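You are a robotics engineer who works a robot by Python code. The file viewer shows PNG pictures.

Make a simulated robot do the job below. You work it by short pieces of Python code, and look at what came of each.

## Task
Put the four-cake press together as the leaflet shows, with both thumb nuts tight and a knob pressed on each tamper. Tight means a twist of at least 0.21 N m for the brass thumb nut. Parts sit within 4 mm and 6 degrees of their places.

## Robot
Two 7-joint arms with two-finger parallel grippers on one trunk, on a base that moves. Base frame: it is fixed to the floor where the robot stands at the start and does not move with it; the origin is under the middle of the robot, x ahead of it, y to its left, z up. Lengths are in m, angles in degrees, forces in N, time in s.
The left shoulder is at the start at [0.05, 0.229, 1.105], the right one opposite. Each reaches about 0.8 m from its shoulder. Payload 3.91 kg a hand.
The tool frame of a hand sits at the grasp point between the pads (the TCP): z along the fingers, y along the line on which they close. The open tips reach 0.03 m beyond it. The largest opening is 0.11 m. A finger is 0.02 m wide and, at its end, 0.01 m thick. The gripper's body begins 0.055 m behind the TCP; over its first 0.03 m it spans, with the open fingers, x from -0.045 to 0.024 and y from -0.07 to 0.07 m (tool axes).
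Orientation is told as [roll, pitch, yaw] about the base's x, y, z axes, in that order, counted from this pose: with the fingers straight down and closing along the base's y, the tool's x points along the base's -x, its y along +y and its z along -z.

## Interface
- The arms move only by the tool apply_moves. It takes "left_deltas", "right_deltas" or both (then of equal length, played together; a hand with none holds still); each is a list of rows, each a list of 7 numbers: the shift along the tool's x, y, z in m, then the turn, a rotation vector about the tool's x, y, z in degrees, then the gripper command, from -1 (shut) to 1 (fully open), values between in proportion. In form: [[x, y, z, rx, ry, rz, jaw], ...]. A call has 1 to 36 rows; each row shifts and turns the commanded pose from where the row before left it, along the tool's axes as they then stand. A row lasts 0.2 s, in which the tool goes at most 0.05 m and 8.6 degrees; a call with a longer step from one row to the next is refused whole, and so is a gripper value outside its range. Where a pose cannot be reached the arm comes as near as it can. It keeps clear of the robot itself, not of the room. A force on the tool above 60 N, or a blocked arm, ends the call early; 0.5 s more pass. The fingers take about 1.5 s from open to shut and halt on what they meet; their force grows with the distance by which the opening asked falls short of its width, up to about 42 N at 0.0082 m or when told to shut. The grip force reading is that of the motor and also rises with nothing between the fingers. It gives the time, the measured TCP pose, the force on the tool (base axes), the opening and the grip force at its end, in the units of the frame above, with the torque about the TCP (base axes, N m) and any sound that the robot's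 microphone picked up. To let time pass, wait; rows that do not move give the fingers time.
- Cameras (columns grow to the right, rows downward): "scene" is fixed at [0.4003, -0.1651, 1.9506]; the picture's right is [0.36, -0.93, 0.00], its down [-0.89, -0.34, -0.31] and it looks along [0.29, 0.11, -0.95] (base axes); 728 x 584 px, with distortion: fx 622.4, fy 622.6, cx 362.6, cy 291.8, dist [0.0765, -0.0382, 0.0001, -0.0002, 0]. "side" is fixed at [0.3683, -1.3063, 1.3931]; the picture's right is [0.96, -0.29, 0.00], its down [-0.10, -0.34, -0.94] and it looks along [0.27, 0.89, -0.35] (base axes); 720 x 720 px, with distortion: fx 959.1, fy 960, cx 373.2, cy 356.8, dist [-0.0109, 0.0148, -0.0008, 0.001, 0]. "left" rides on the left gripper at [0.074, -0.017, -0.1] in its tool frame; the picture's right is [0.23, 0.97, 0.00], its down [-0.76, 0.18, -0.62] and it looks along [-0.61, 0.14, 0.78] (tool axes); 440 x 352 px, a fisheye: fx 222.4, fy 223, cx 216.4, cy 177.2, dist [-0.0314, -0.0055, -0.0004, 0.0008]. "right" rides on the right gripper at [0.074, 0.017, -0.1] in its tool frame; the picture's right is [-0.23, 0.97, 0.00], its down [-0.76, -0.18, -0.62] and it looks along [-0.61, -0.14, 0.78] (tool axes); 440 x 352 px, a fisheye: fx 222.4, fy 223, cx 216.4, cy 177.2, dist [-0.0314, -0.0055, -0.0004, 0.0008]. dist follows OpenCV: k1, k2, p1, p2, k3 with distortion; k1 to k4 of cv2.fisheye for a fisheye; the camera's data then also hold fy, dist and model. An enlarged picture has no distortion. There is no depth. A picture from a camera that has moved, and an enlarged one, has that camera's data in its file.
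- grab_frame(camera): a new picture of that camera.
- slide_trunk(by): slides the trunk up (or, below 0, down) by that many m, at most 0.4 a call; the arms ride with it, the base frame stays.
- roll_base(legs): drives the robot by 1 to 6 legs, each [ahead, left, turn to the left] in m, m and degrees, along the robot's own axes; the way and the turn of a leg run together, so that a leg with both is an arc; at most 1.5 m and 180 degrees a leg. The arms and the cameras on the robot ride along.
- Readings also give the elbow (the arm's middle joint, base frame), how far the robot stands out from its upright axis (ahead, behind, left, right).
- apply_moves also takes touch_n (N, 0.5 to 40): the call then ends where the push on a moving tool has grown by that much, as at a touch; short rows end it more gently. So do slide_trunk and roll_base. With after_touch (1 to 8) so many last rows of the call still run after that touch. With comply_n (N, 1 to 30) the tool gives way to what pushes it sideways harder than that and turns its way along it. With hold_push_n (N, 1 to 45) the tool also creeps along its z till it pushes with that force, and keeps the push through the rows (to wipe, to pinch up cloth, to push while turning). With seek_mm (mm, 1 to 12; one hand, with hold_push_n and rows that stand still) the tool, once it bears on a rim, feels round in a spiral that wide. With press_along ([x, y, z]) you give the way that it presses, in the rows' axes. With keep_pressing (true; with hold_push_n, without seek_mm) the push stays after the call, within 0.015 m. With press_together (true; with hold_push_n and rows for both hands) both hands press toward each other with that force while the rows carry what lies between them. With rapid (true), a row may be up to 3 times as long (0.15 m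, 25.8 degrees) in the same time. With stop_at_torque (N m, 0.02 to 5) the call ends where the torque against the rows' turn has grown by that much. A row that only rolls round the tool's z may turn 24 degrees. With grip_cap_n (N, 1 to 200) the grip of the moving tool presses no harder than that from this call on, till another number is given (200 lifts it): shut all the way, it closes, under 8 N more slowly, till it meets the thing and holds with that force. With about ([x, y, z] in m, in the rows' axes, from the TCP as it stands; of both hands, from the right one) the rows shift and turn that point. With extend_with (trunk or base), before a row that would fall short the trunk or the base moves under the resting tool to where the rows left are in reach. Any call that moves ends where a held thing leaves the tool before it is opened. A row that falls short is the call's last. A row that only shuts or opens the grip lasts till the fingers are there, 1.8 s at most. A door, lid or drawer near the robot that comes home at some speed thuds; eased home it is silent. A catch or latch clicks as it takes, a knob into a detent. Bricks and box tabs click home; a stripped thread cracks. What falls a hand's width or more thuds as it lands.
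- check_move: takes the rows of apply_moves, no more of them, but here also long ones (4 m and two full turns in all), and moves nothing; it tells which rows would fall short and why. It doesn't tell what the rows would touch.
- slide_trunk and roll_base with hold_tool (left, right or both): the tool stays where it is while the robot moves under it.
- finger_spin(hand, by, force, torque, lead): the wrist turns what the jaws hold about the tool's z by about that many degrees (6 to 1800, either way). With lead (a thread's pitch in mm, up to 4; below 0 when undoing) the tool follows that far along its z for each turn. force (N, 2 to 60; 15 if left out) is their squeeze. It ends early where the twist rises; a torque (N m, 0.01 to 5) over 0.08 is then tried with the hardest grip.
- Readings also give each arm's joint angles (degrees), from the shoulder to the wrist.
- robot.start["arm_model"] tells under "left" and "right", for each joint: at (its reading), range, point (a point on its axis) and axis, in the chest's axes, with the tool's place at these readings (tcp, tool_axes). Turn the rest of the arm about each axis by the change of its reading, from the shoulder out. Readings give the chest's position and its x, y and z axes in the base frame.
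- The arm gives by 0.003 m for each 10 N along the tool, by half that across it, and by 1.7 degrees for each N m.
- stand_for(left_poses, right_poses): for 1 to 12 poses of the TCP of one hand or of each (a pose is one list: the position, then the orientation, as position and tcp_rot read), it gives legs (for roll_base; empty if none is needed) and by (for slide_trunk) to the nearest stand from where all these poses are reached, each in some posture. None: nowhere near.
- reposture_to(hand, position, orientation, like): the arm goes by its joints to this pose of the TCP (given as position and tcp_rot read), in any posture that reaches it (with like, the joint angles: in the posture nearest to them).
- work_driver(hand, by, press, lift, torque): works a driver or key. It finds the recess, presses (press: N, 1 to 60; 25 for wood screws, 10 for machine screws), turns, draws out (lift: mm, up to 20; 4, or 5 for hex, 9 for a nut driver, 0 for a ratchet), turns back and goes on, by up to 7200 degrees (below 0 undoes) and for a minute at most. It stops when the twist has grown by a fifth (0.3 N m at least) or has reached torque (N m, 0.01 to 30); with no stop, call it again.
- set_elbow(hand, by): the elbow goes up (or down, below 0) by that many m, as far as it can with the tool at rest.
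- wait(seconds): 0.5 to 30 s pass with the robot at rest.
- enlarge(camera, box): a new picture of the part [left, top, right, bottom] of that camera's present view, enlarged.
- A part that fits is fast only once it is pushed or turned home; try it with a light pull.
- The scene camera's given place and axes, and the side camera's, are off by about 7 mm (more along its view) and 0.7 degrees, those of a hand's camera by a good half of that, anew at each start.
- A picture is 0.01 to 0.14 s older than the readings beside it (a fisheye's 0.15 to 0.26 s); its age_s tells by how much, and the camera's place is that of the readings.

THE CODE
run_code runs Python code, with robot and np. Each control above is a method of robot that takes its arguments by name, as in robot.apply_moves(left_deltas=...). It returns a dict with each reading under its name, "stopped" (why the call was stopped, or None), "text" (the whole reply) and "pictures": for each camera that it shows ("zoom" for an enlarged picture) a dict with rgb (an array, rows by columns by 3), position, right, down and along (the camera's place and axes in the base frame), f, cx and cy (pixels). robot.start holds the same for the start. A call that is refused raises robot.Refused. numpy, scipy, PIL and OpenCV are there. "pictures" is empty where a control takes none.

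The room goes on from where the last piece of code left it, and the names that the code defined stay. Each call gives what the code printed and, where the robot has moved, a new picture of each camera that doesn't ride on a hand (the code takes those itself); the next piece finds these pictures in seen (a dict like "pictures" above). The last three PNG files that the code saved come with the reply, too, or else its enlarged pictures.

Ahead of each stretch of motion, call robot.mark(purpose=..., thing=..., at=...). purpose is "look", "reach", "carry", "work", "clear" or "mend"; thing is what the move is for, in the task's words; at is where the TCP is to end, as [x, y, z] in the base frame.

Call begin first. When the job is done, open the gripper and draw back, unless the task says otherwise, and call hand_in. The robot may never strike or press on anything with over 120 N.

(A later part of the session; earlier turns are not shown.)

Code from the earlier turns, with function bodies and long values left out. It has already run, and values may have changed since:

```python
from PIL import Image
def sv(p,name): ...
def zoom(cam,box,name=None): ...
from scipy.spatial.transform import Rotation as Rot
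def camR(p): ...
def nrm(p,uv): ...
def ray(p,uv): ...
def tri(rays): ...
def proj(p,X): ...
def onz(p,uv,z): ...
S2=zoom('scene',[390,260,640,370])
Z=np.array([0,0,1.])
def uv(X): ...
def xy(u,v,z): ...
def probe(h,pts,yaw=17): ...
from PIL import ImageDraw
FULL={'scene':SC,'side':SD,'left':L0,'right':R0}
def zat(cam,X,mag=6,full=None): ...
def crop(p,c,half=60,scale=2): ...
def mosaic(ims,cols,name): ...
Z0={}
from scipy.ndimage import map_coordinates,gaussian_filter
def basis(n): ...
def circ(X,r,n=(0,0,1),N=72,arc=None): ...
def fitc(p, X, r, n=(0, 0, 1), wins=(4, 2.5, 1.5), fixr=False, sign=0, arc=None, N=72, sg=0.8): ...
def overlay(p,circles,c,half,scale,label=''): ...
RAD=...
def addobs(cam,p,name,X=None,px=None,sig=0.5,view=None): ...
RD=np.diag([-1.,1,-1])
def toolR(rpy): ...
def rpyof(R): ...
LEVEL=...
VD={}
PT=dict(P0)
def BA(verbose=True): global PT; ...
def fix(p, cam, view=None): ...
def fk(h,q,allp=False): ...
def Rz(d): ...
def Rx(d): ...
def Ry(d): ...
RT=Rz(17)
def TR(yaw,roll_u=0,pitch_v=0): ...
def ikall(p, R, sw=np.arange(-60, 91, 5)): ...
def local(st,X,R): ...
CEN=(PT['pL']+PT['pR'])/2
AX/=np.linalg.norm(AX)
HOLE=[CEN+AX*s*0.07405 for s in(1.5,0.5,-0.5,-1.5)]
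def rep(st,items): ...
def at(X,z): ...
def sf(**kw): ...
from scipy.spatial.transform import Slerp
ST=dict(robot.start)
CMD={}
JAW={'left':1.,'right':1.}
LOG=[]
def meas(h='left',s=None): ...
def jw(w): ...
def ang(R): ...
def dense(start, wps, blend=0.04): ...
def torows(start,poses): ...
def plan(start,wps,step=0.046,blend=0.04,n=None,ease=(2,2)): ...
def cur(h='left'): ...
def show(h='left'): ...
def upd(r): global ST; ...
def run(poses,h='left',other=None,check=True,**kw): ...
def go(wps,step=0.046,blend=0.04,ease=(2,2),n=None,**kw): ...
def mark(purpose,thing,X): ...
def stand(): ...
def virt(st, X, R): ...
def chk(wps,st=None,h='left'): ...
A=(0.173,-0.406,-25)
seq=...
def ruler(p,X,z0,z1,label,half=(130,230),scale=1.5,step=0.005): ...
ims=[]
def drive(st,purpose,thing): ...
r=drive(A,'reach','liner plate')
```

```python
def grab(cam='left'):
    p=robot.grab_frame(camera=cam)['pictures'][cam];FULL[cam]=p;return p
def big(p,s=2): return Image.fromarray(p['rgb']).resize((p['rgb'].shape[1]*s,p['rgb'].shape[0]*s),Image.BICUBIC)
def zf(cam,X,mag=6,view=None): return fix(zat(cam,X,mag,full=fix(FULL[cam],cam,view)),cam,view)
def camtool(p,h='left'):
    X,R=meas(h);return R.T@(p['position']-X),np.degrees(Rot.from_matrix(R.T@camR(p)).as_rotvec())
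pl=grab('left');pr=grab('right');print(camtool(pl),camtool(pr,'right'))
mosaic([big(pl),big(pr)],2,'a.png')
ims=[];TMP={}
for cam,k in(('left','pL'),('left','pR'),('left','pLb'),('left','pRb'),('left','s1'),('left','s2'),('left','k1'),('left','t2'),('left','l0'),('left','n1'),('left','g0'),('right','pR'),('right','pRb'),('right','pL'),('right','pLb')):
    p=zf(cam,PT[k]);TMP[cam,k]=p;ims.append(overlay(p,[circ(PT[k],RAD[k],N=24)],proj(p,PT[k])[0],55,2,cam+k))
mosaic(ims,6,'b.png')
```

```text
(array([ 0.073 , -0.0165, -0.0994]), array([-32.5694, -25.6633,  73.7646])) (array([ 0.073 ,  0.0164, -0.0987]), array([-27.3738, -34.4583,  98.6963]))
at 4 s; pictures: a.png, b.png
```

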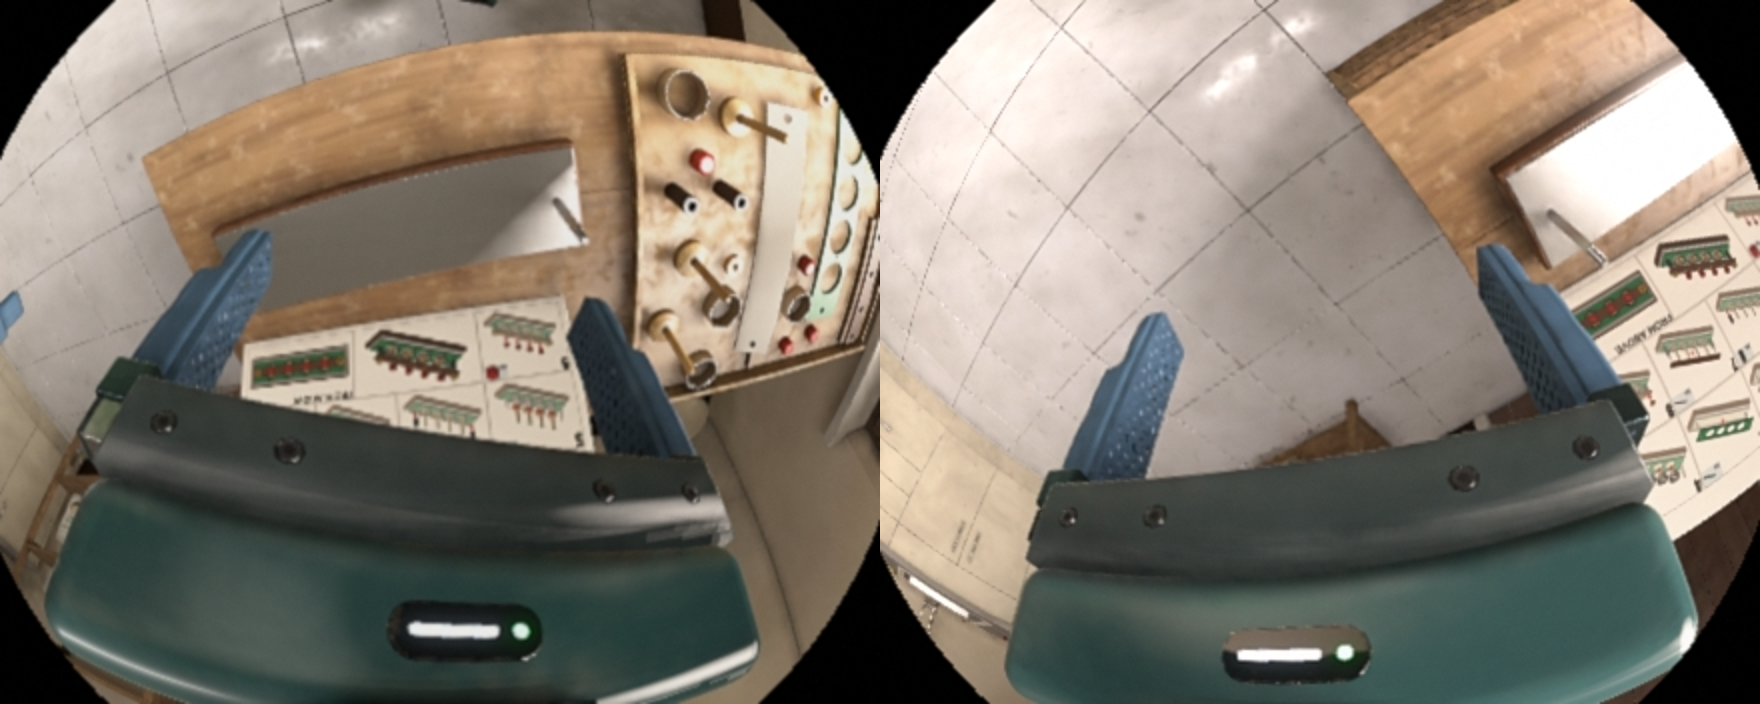

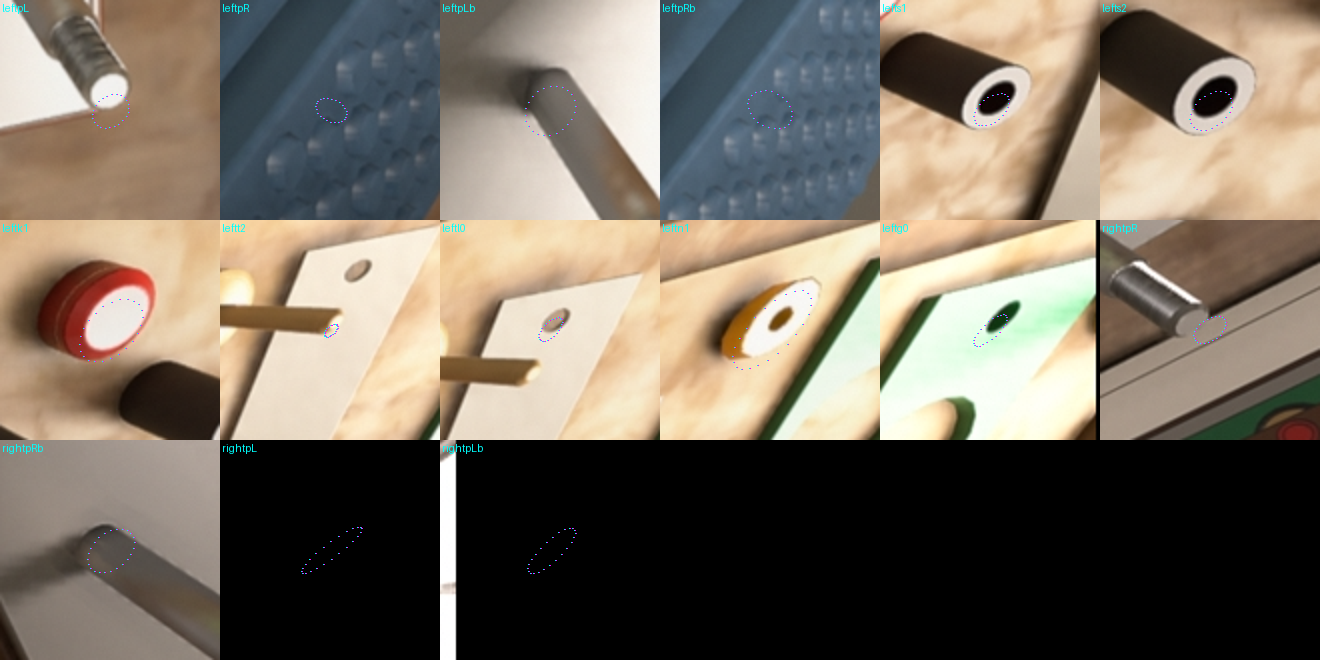

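```python
def click(cam,k,c,view,fit=False,n=Z,sig=0.7,p=None,X0=None,name=None):
    p=p or TMP[cam,k];X0=PT[k] if X0 is None else X0;px=np.round(proj(p,X0)[0])-55+(np.array(c)%220+0.5)/2-0.5
    if fit:
        O,d=ray(p,px);X,r,e=fitc(p,O+d*((X0-O)@d),RAD[k],n,wins=(2.5,1.5));px=proj(p,X)[0]
    addobs(cam,p,name or k,px=px,sig=sig,view=view)
for k,c,f in(('pL',(109,90),0),('s1',(996.5,97),1),('s2',(1215,96.5),1),('k1',(117,317),0),('t2',(335,322),0),('l0',(555,320),0),('n1',(781,319),0),('g0',(1003,317),1)): click('left',k,c,'left1',f)
click('right','pR',(1189,323),'right1');click('right','pRb',(103,546),'right1',sig=2);click('left','pLb',(549,92),'left1',sig=2)
sdv=BA()
for k in ['pL','pR','l0','l1','g0','bar0','k3']: print(k,uv(PT[k]),np.round(sdv[k]*1e3,1))
ims=[];X,R=meas()
def fingers(X,R,w,t=0.01):
    o=[]
    for s in(-1,1):
        for y in(w/2,w/2+t): o.append(X+np.array([[x,s*y,0.03] for x in np.linspace(-.01,.01,11)])@R.T)
    return o
for cam in('scene','side'):
    p=zf(cam,X+R@[0,0,0.02],5);TMP[cam,'f']=p;ims.append(overlay(p,fingers(X,R,0.11),proj(p,X+R@[0,0,.03])[0],260,1.0.__int__(),cam))
mosaic(ims,2,'a.png')
```

```text
rms 0.5315095105863282 bad []
scene [-5.31 -5.51  1.3 ] [0.02 0.42 0.5 ] sd [1.58 1.62 1.91]
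side [-2.21 -1.44 -0.27] [-0.05  0.1   0.07] sd [2.07 1.22 2.54]
left [ 1.5   0.88 -3.19] [-0.45 -0.11  0.01] sd [1.33 1.21 1.38]
right [-2.44 -3.21 -3.98] [-0.1   0.17  0.35] sd [1.41 1.37 1.49]
left0 [-0.54 -0.06  0.07] [0.02 0.04 0.04]
left1 [0.52 0.05 0.03] [-0.03 -0.09 -0.05]
right0 [-0.32 -0.49 -0.53] [-0.01  0.02 -0.04]
right1 [0.14 0.39 0.51] [ 0.04 -0.04  0.02]
pL [ 0.6777 -0.3575  0.9091] [1.  1.4 1.3]
pR [ 0.6816 -0.7015  0.9089] [1.2 1.6 1.3]
l0 [ 0.5936 -0.042   0.8058] [1.1 1.3 1.4]
l1 [ 0.9375 -0.0483  0.8037] [1.5 1.7 1.4]
g0 [0.5618 0.1264 0.7955] [1.2 1.5 1.4]
bar0 [0.6373 0.2448 0.7998] [1.4 1.6 1.4]
k3 [0.9497 0.1025 0.8085] [1.6 1.8 1.4]
at 4 s; pictures: a.png
```

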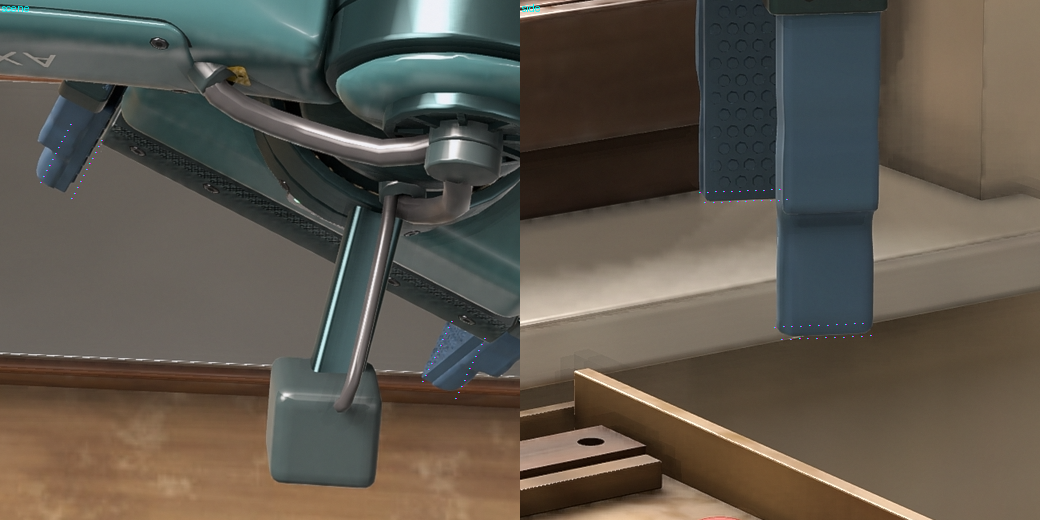

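```python
def linerpose(phi=12):
    e=PT['l1']-PT['l0'];e/=np.linalg.norm(e);C=(PT['l0']+PT['l1'])/2
    w=(PT['lc0']-PT['lc1']+PT['lc3']-PT['lc2'])/2;w-=e*(w@e);W=np.linalg.norm(w);w/=W;n=np.cross(e,w)
    hz=np.cross(Z,e);hz/=np.linalg.norm(hz);up=np.cross(e,hz);y=-(np.cos(np.radians(phi))*hz+np.sin(np.radians(phi))*up)
    return C,e,w,n,W,np.c_[e,y,np.cross(e,y)]
C,e,w,n,W,RG=linerpose();print(uv(C),W,np.degrees(np.arcsin(w[2])))
Aedge=C-w*0.03;mid=C-n*0.002
G=mid+RG[:,2]*((Aedge-mid)@RG[:,2]+0.0045-0.03);print('grasp',uv(G))
pre=G-RG[:,2]*0.075;p0=CMD['left'][0]
wp=[(p0+(xy(.755,-.095,1.0)-p0)*0.5,TR(70,0),jw(0.085)),(xy(.755,-.095,1.0),TR(165,10),jw(0.068)),(pre,RG,jw(0.068))]
ps=plan(cur(),wp,blend=0.08,step=0.048);print(len(ps))
s=stand();Rb=Rz(17+s[2]);park=xy(s[0],s[1],0)+Rb@[0.28,-0.38,0.70]
pr=plan(cur('right'),[(xy(s[0],s[1],0)+Rb@[0.36,-0.36,0.92],CMD['right'][1],1),(park,CMD['right'][1],1)],n=len(ps),blend=0.1)
print([np.round(uv(x[0]),2) for x in pr[::4]])
mark('reach','liner plate',G)
r=run(ps,other=pr);show('right')
p=grab();print(camtool(p));big(p).save('a.png')
```

```text
[ 0.7656 -0.0451  0.8047] 0.05931490820322775 19.75467777693398
grasp [ 0.7656 -0.0493  0.8258]
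28
[array([ 0.51, -0.85,  1.06]), array([ 0.46, -0.86,  1.02]), array([ 0.41, -0.87,  0.97]), array([ 0.36, -0.88,  0.92]), array([ 0.32, -0.89,  0.87]), array([ 0.29, -0.88,  0.8 ]), array([ 0.27, -0.88,  0.73])]
t 9.6 stop: None | uvz [ 0.765  -0.065   0.8969] err mm [-0.8 -0.1 -2.2] deg [0.1  0.25 0.05] F [-0.2 -0.1  0.5] T [-0.02  0.02 -0.02] w 0.0684 0.1 q [98.4, 84.0, -104.1, 87.8, -99.2, 90.7, 28.9] elb [0.5  0.03 1.11]
    {"left joints allow a turn about the tool's z of": [200.0, -140.0], "right joints allow a turn about the tool's z of": [310.0, -30.0]}
t 9.6 stop: None | uvz [ 0.2587 -0.8779  0.702 ] err mm [ 0.9 -2.7  2. ] deg [-0. -0.  0.] F [-0.1 -0.6 -0.2] T [ 0.05  0.03 -0.03] w 0.1101 0.1 q [55.7, 82.7, -99.7, 117.2, -117.7, 54.6, -136.0] elb [ 0.03 -0.93  1.07]
    {"left joints allow a turn about the tool's z of": [200.0, -140.0], "right joints allow a turn about the tool's z of": [310.0, -30.0]}
(array([ 0.073 , -0.0172, -0.0998]), array([-32.5135, -25.7962,  73.6691]))
at 10 s; pictures: scene, side, a.png
```

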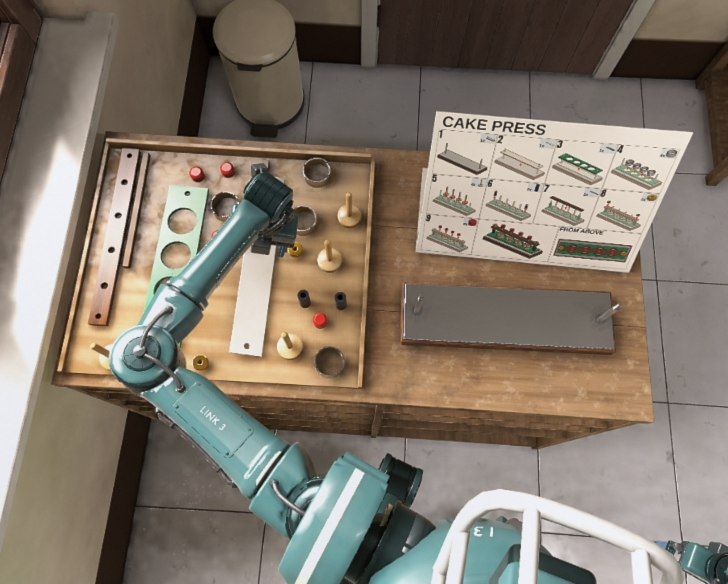

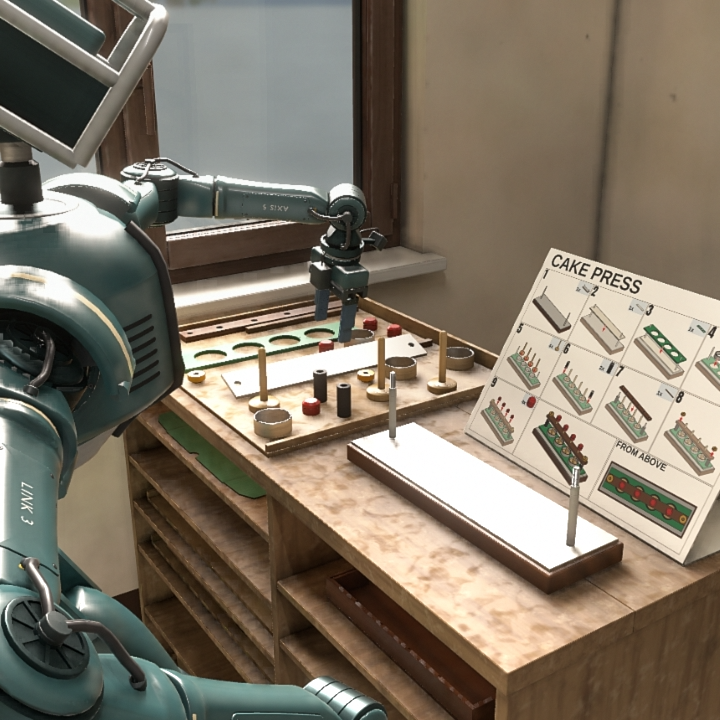

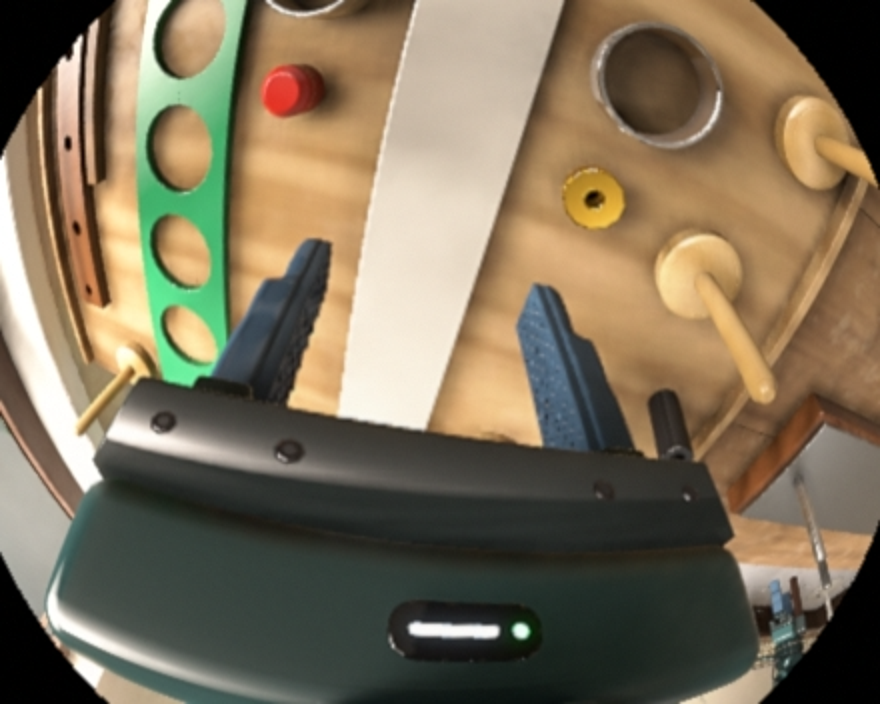

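```python
for i in range(4):
    k='gh%d'%i;RAD[k]=0.0293;e_=PT['g1']-PT['g0'];PT[k]=(PT['g0']+PT['g1'])/2+(i-1.5)*0.07405*e_/np.linalg.norm(e_)
    for cam in('scene','side'):
        p=fix(Z0[k,cam],cam);X,r,e=fitc(p,PT[k],0.0293,wins=(6,3,2),N=120);addobs(cam,p,k,X,sig=0.5)
LEVEL[-1]+=['gh0','gh1','gh2','gh3']
def sheet(keys,cam='left',view=None,name='a.png',mag=6,cols=6):
    ims=[]
    for k in keys:
        p=zf(cam,PT[k],mag,view);TMP[cam,k]=p;ims.append(overlay(p,[circ(PT[k],RAD[k],N=24)],proj(p,PT[k])[0],55,2,cam+k))
    mosaic(ims,cols,name)
sheet(['k2','n2','t3','s2','bar0','bar1','bar2','t1','pL'])
ims=[]
for k in('gh1','gh2'):
    p=zf('left',PT[k],4);TMP['left',k]=p;X,r,e=fitc(p,PT[k],0.0293,wins=(12,6,3,2),N=120);print(k,uv(X)-uv(PT[k]),r,e);ims.append(overlay(p,[circ(X,r)],(220,220),220,1,k));addobs('left',p,k,X,view='left2')
X,R=meas()
for s in(-1,1):
    p=zf('left',X+R@[0,s*0.038,0.025],6);TMP['left','f%d'%s]=p;ims.append(overlay(p,fingers(X,R,ST['left_grip_width']),(220,220),220,1,'f'))
mosaic(ims,2,'b.png')
p=zf('side',X+R@[0,0,0.03]);TMP['side','f']=p;overlay(p,fingers(X,R,ST['left_grip_width']),proj(p,X+R@[0,0,0.02])[0],200,2).save('c.png')
```

```text
gh1 [-0.0001 -0.0011 -0.001 ] 0.029198457601453058 0.2882850339960863
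gh2 [ 0.0001 -0.0009 -0.0009] 0.029144742426039642 0.20258305989954706
at 10 s; pictures: a.png, b.png, c.png
```

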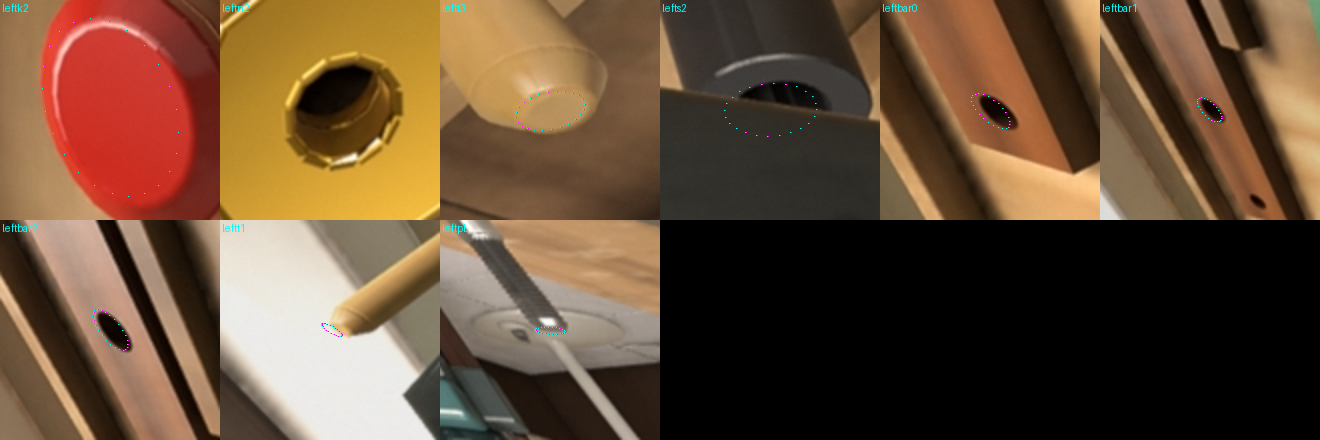

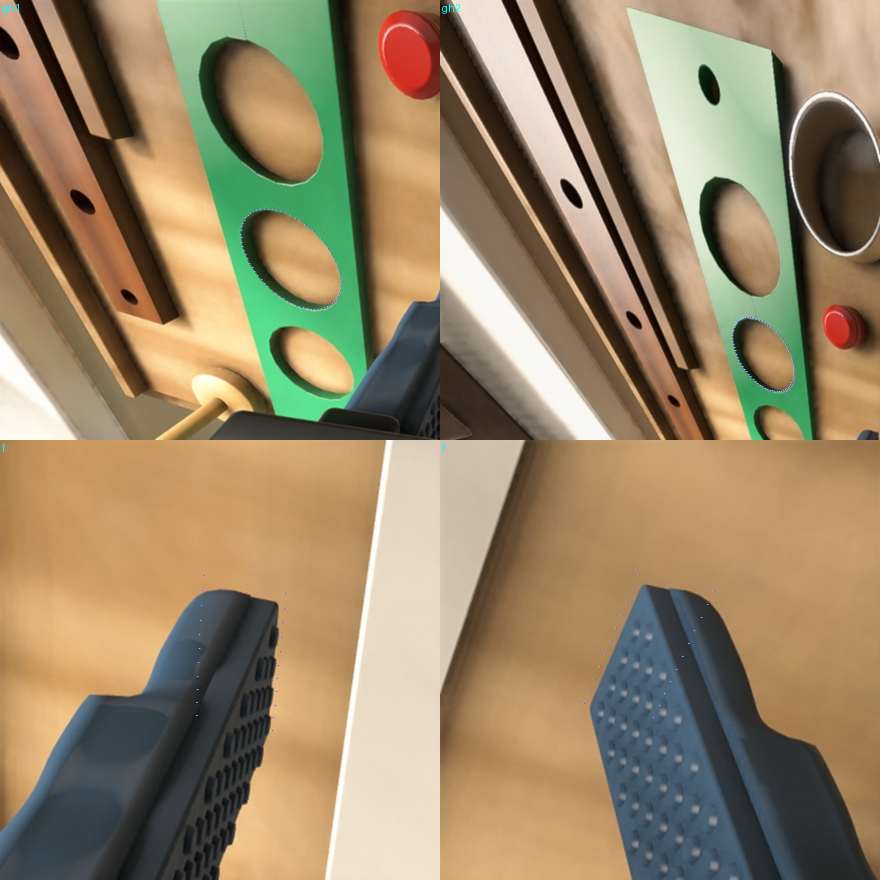

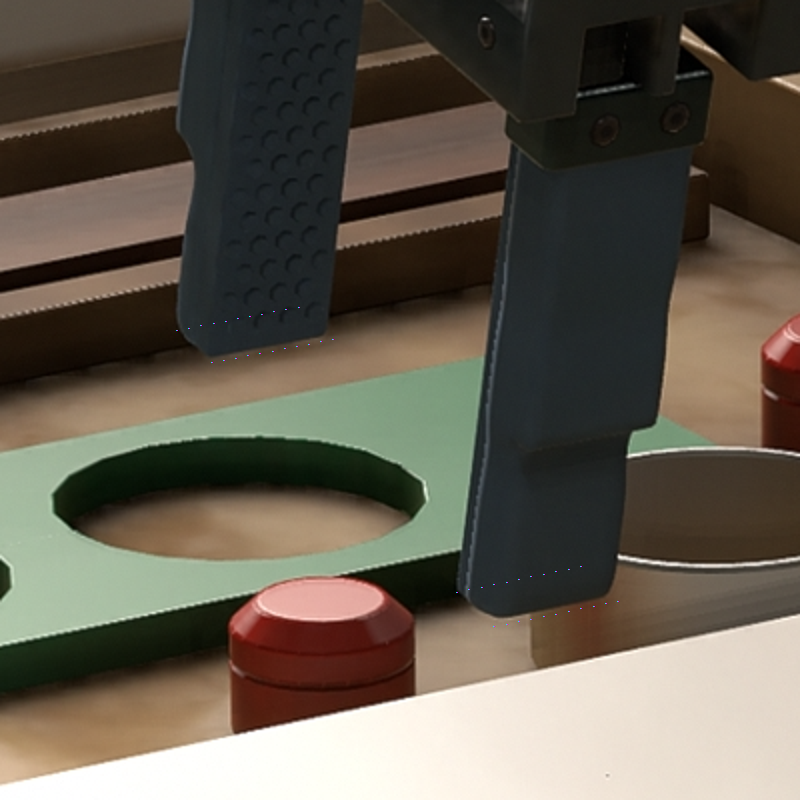

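```python
for k,c,f in(('k2',(123,115),1),('n2',(344,111),0),('t3',(554,110),0),('bar0',(998,112),1),('bar1',(1211,110),1),('bar2',(114,331),1),('t1',(338,331),0),('pL',(551,329),0)): click('left',k,c,'left2',f,sig=1.0)
sdv=BA()
def refresh():
    global CEN,AX,HOLE
    CEN=(PT['pL']+PT['pR'])/2;AX=(PT['pL']-PT['pR']);AX[2]=0;AX/=np.linalg.norm(AX);HOLE=[CEN+AX*s*0.07405 for s in(1.5,0.5,-0.5,-1.5)]
refresh()
for k in ['pL','pR','l0','l1','g0','bar0','k3']: print(k,uv(PT[k]),np.round(sdv[k]*1e3,1))
C,e,w,n,W,RG=linerpose()
p=zf('left',C,2.2,'left2');L=np.linspace(-.12,.12,60)[:,None]*e
overlay(p,[C+w*0.03+L,C-w*0.03+L,C+w*0.03-n*0.004+L],(220,220),220,2).save('a.png')
Aedge=C-w*0.03;mid=C-n*0.002
G=mid+RG[:,2]*((Aedge-mid)@RG[:,2]+0.0045-0.03);print('grasp',uv(G))
for s in(-1,1):
    for y in(0.034,0.044): print(s,y,uv(G+RG@[0,s*y,0.03]))
print('floor',PT['g0'][2]-0.008,PT['s1'][2]-0.05)
```

```text
rms 0.5253134934906629 bad []
scene [-4.92 -5.39  0.76] [0.02 0.44 0.52] sd [1.38 1.43 1.79]
side [-2.46 -1.44 -1.32] [-0.05  0.12  0.07] sd [1.95 1.19 2.1 ]
left [ 0.71  0.89 -3.72] [-0.48 -0.11  0.03] sd [0.62 0.94 1.09]
right [-3.12 -3.04 -4.11] [-0.11  0.15  0.36] sd [1.07 1.29 1.41]
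left0 [-0.51  0.05 -0.12] [0.01 0.06 0.04]
left1 [ 0.52  0.05 -0.07] [-0.05 -0.09 -0.06]
left2 [0.01 0.09 0.34] [-0.03  0.    0.  ]
right0 [-0.36 -0.48 -0.51] [-0.    0.02 -0.03]
right1 [0.17 0.34 0.51] [ 0.03 -0.05  0.01]
pL [ 0.6775 -0.3582  0.9093] [0.5 0.6 1.2]
pR [ 0.6813 -0.7023  0.9092] [0.9 0.9 1.2]
l0 [ 0.5935 -0.0426  0.8059] [0.5 0.6 1.2]
l1 [ 0.9374 -0.0491  0.8038] [0.7 0.8 1.3]
g0 [0.5617 0.1258 0.7956] [0.6 0.7 1.3]
bar0 [0.6372 0.2442 0.7999] [0.7 0.9 1.3]
k3 [0.9496 0.1018 0.8087] [0.8 0.9 1.3]
grasp [ 0.7655 -0.05    0.8259]
-1 0.034 [ 0.7661 -0.0105  0.8036]
-1 0.044 [ 0.7663 -0.0008  0.8057]
1 0.034 [ 0.7648 -0.077   0.7895]
1 0.044 [ 0.7646 -0.0868  0.7874]
floor 0.7876203339175437 0.7877528358524458
at 10 s; pictures: a.png
```

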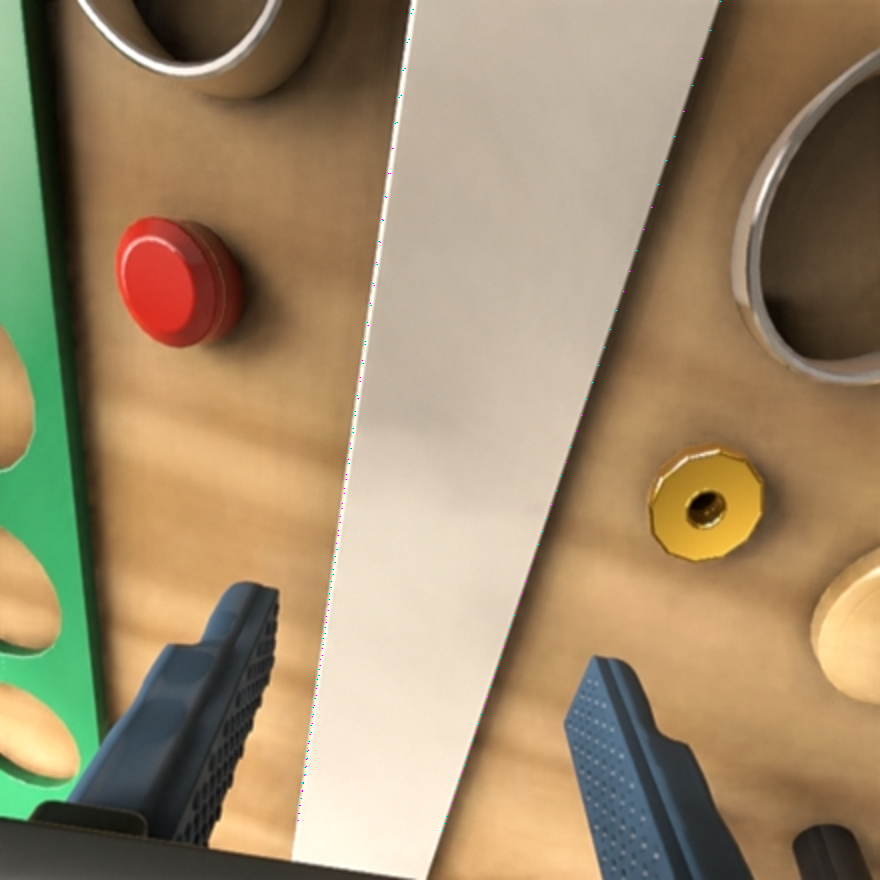

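```python
CT=[]
def est(view=None,p=None):
    # best guess of the tool's real pose: the TCP reading and the hand camera's place, averaged
    p=p or FULL['left'];X,R=meas();Rc=camR(p);CT.append((R.T@(p['position']-X),R.T@Rc))
    t=np.mean([c[0] for c in CT]+[np.array([0.0732,-0.0172,-0.0998])]*3,0);Rt=Rot.from_matrix([c[1] for c in CT]+[Rot.from_rotvec([-32.54,-25.73,73.72],degrees=True).as_matrix()]*2).mean().as_matrix()
    w=VD.get(view,np.zeros(6));R2=Rot.from_rotvec(w[3:]).as_matrix()@Rc@Rt.T;X2=p['position']+w[:3]-R2@t
    return (X+X2)/2,Rot.from_matrix([R,R2]).mean().as_matrix()
CMD['left']=est('left2');print(uv(CMD['left'][0]))
go([(G,RG,jw(0.068))],step=0.025,ease=(1,3))
p=grab();print(camtool(p));X,R=est()
p=zf('left',X+R@[0,0,0.025],2.5);p2=zf('side',X+R@[0,0,0.025]);mosaic([big(p),Image.fromarray(p2['rgb'])],2,'a.png')
```

```text
[ 0.7649 -0.065   0.8971]
t 10.8 stop: None | uvz [ 0.7668 -0.0489  0.8261] err mm [1.3 1.1 0.2] deg [ 0.1  -0.24 -0.03] F [0.  1.1 1.7] T [ 0.   -0.02  0.  ] w 0.0683 0.0 q [89.7, 82.6, -107.5, 83.8, -99.2, 77.9, 28.6] elb [0.5  0.02 1.1 ]
    {"left joints allow a turn about the tool's z of": [200.0, -140.0]}
(array([ 0.073 , -0.0159, -0.1006]), array([-32.4527, -25.8126,  73.6491]))
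at 11 s; pictures: scene, side, a.png
```

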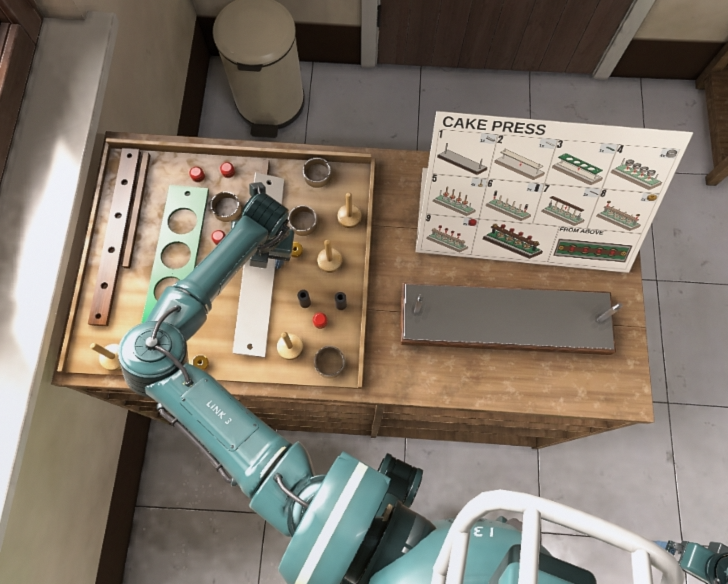

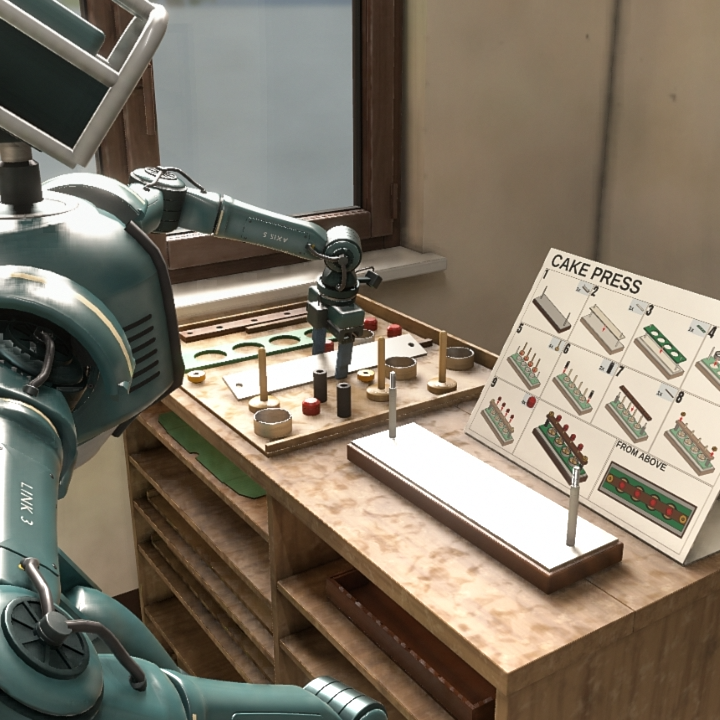

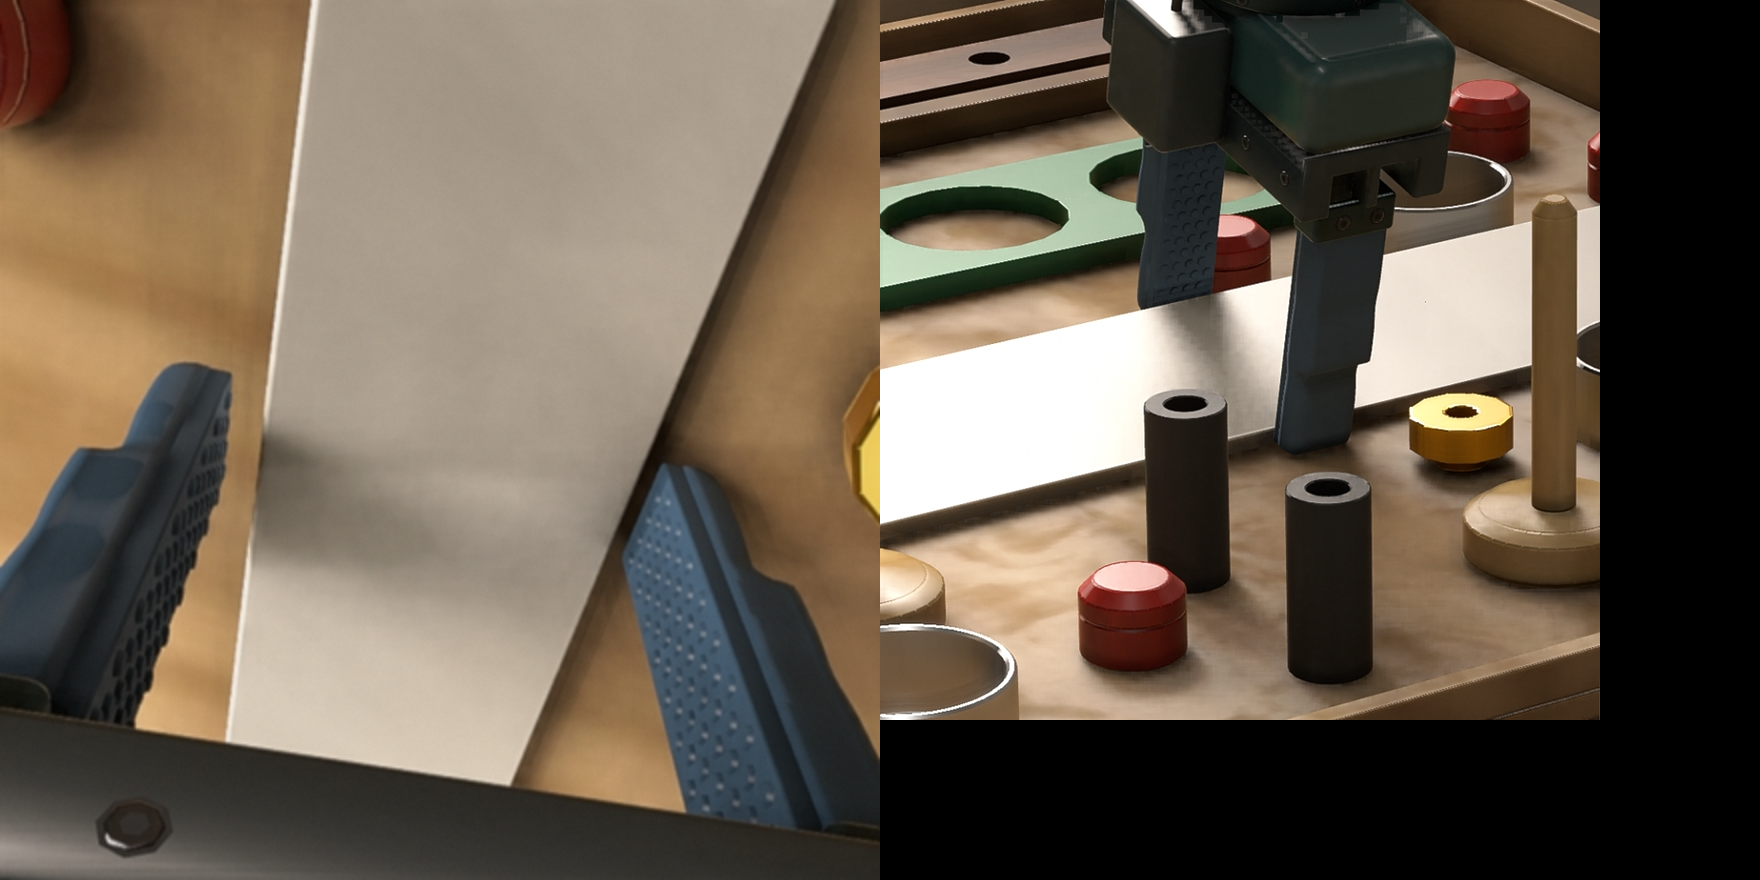

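```python
def two(keys,Xs=None,name='a.png',cams=('scene','side'),r=None):
    ims=[]
    for cam in cams:
        for k in keys:
            X=(Xs or PT)[k];p=zf(cam,X);TMP[cam,k]=p;ims.append(overlay(p,[circ(X,r or RAD.get(k,0.001),N=24)],proj(p,X)[0],55,2,cam+k))
    mosaic(ims,len(keys),name)
def tri2(k,cs,cd,X0=None):
    X0=PT[k] if X0 is None else X0;rs=[]
    for cam,c in(('scene',cs),('side',cd)):
        p=TMP[cam,k];rs.append(ray(p,np.round(proj(p,X0)[0])-55+(np.array(c)%220+0.5)/2-0.5))
    return tri(rs)
two(['l0','l1','lc0','lc1','lc2','lc3'])
```

```text
at 11 s; pictures: a.png
```

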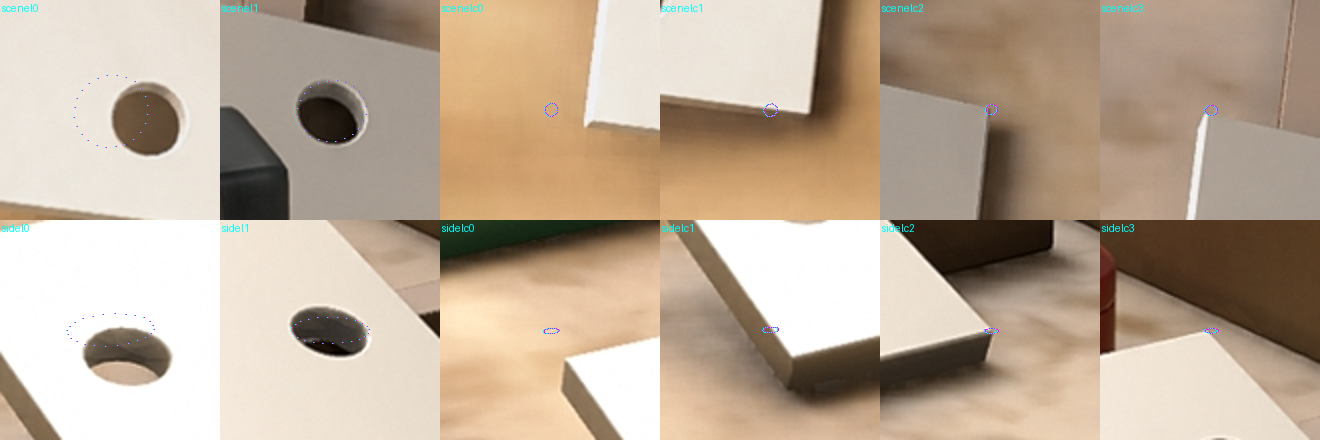

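```python
LN={}
for k,cs,cd in(('l0',(149.5,119),(127,356)),('l1',(332,113),(330,331)),('lc0',(589,121),(565,358)),('lc1',(809,114),(794,357)),('lc2',(988,108),(992,331)),('lc3',(1208,113),(1208,331))):
    X,e_=tri2(k,cs,cd);LN[k]=X;print(k,uv(X),uv(X)-uv(PT[k]),np.round(np.array(e_)*1e3,2))
X,R=est()
e=LN['l1']-LN['l0'];e/=np.linalg.norm(e);C=(LN['l0']+LN['l1'])/2;w=(LN['lc0']-LN['lc1']+LN['lc3']-LN['lc2'])/2;w-=e*(w@e);w/=np.linalg.norm(w);n=np.cross(e,w)
print('roll',np.degrees(np.arcsin(w[2])),'axis in tool',R.T@e,'centre',R.T@(C-X),'right top',R.T@(C-w*.03-X),'left top',R.T@(C+w*.03-X),'left bottom',R.T@(C+w*.03-n*.004-X))
```

```text
l0 [ 0.593  -0.0484  0.8042] [-0.0005 -0.0058 -0.0017] [0.01 0.01]
l1 [ 0.9372 -0.0492  0.8038] [-0.0002 -0.0002 -0.0001] [0.1 0.1]
lc0 [ 0.5771 -0.0203  0.8142] [-0.0009 -0.0058 -0.0018] [0.12 0.12]
lc1 [ 0.5771 -0.0765  0.7941] [ 0.0003 -0.0059 -0.0019] [0.16 0.16]
lc2 [ 0.9532 -0.0768  0.7932] [ 0.0006  0.0006 -0.0003] [0.08 0.08]
lc3 [ 0.9533 -0.0215  0.8136] [-0.0004  0.0004 -0.0001] [0.09 0.09]
roll 19.94710951645154 axis in tool [ 0.9999 -0.0166  0.0029] centre [-0.0016  0.0042  0.0219] right top [-0.0011  0.0339  0.026 ] left top [-0.0021 -0.0255  0.0178] left bottom [-0.0021 -0.0261  0.0218]
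at 11 s; pictures: none, as the robot has not moved
```

```python
p0,R0_=CMD['left'];p1=p0+R0_@[0,0.003,0];R1=R0_@Rz(-0.9)
mark('reach','liner plate',p1)
run([(p1,R1,jw(0.062)),(p1,R1,-1)],grip_cap_n=25)
p=grab();X,R=est()
p=zf('left',X+R@[0,0,0.025],2.5);p2=zf('side',X+R@[0,0,0.025]);mosaic([big(p),Image.fromarray(p2['rgb'])],2,'a.png')
two(['l0','l1','lc0','lc1','lc2','lc3'],LN,'b.png')
```

```text
t 11.8 stop: None | uvz [ 0.7675 -0.0524  0.8257] err mm [2.1 0.6 0.4] deg [-0.   -0.15  0.09] F [ 0.1 -1.   0.3] T [-0.07  0.05  0.03] w 0.0592 23.8 q [89.5, 82.2, -107.4, 83.9, -99.0, 78.0, 29.9] elb [0.5  0.02 1.1 ]
    {"left joints allow a turn about the tool's z of": [200.0, -140.0]}
at 12 s; pictures: scene, side, a.png, b.png
```

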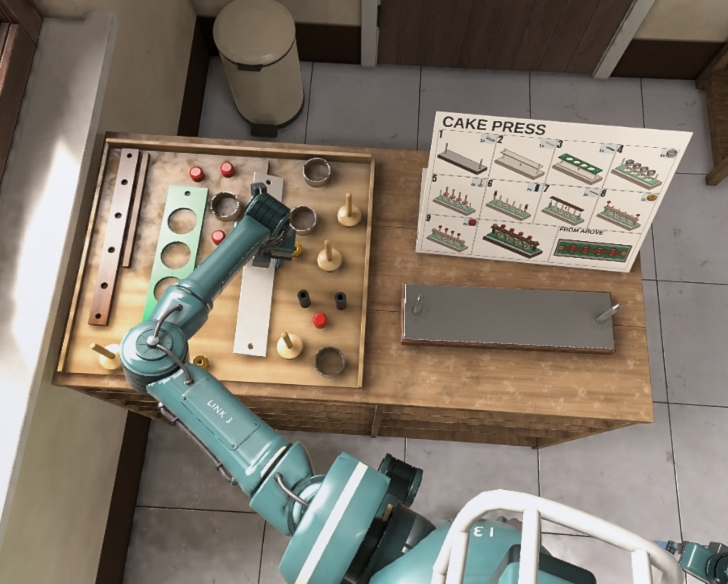

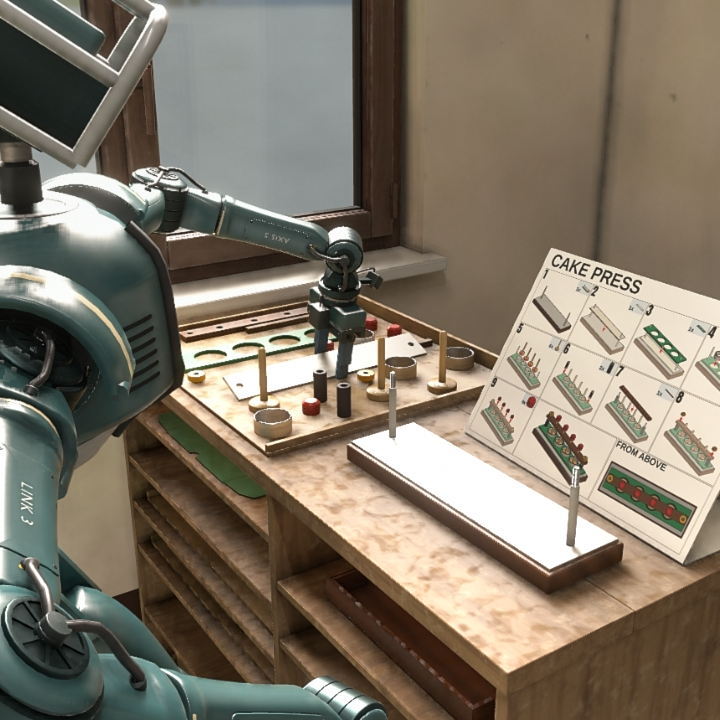

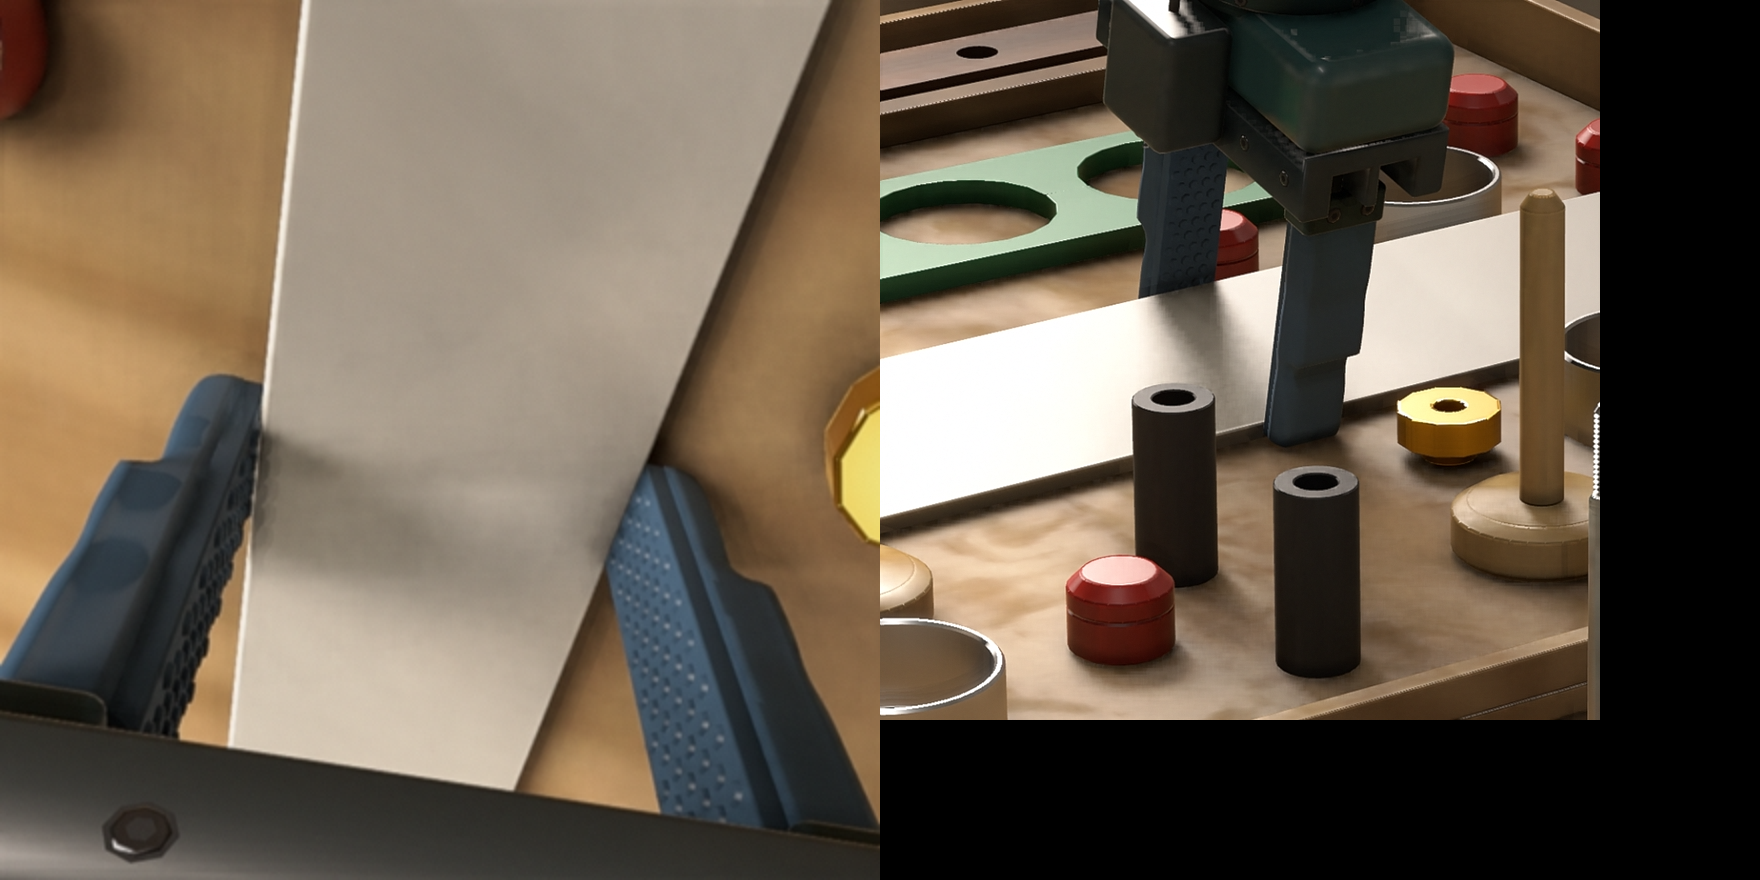

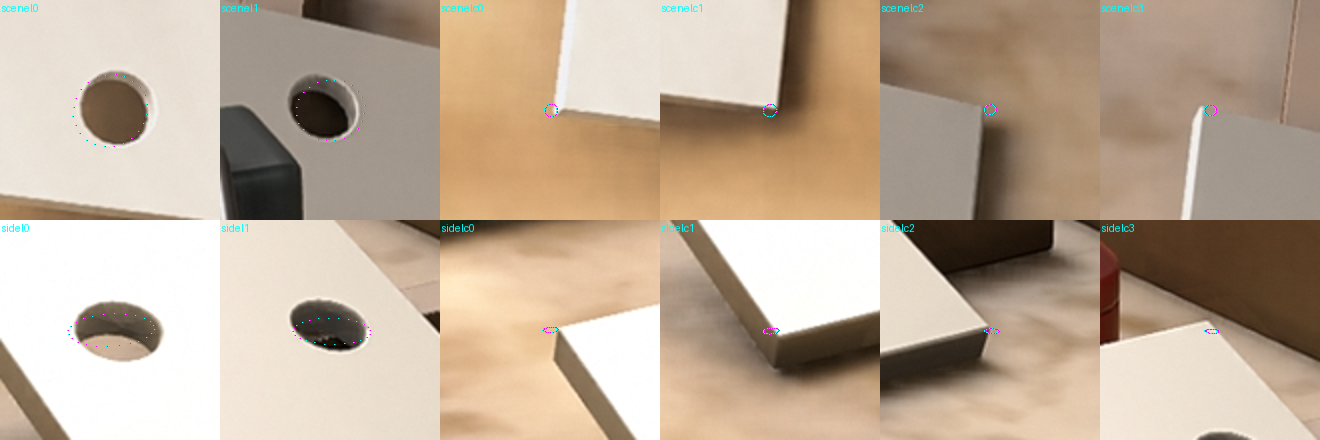

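```python
LM={}
for k,cs,cd in(('l0',(118,107.5),(119,331.5)),('l1',(324,107),(328,324.5)),('lc0',(558,108),(556,329)),('lc1',(778,108),(778,336)),('lc2',(980,106),(989,328)),('lc3',(1203,106),(1208,321))):
    LM[k]=tri2(k,cs,cd,LN[k])[0]
X,R=est();INH={k:R.T@(v-X) for k,v in LM.items()};print(INH)
CMD['left']=(X,R);mark('carry','liner plate',at(CEN,0.845))
go([(X+[0,0,0.04],R,-1)],step=0.015,ease=(2,1))
p=grab();X,R=est()
LP={k:X+R@v for k,v in INH.items()};two(['l0','l1','lc0','lc1','lc2','lc3'],LP,'b.png')
```

```text
{'l0': array([-0.1738,  0.0015,  0.0219]), 'l1': array([ 0.1701, -0.0008,  0.0218]), 'lc0': array([-0.1899, -0.0282,  0.0177]), 'lc1': array([-0.1897,  0.0311,  0.0264]), 'lc2': array([0.1867, 0.0278, 0.0276]), 'lc3': array([ 0.1859, -0.03  ,  0.0174])}
t 13.2 stop: None | uvz [ 0.7673 -0.0534  0.8673] err mm [-0.  -0.2  1.4] deg [-0.03  0.06  0.01] F [ 0.1 -0.7 -1.5] T [-0.02 -0.02  0.01] w 0.0592 24.1 q [93.1, 83.9, -103.5, 85.7, -99.6, 85.4, 28.7] elb [0.5  0.02 1.11]
    {"left joints allow a turn about the tool's z of": [200.0, -140.0]}
at 13 s; pictures: scene, side, b.png
```

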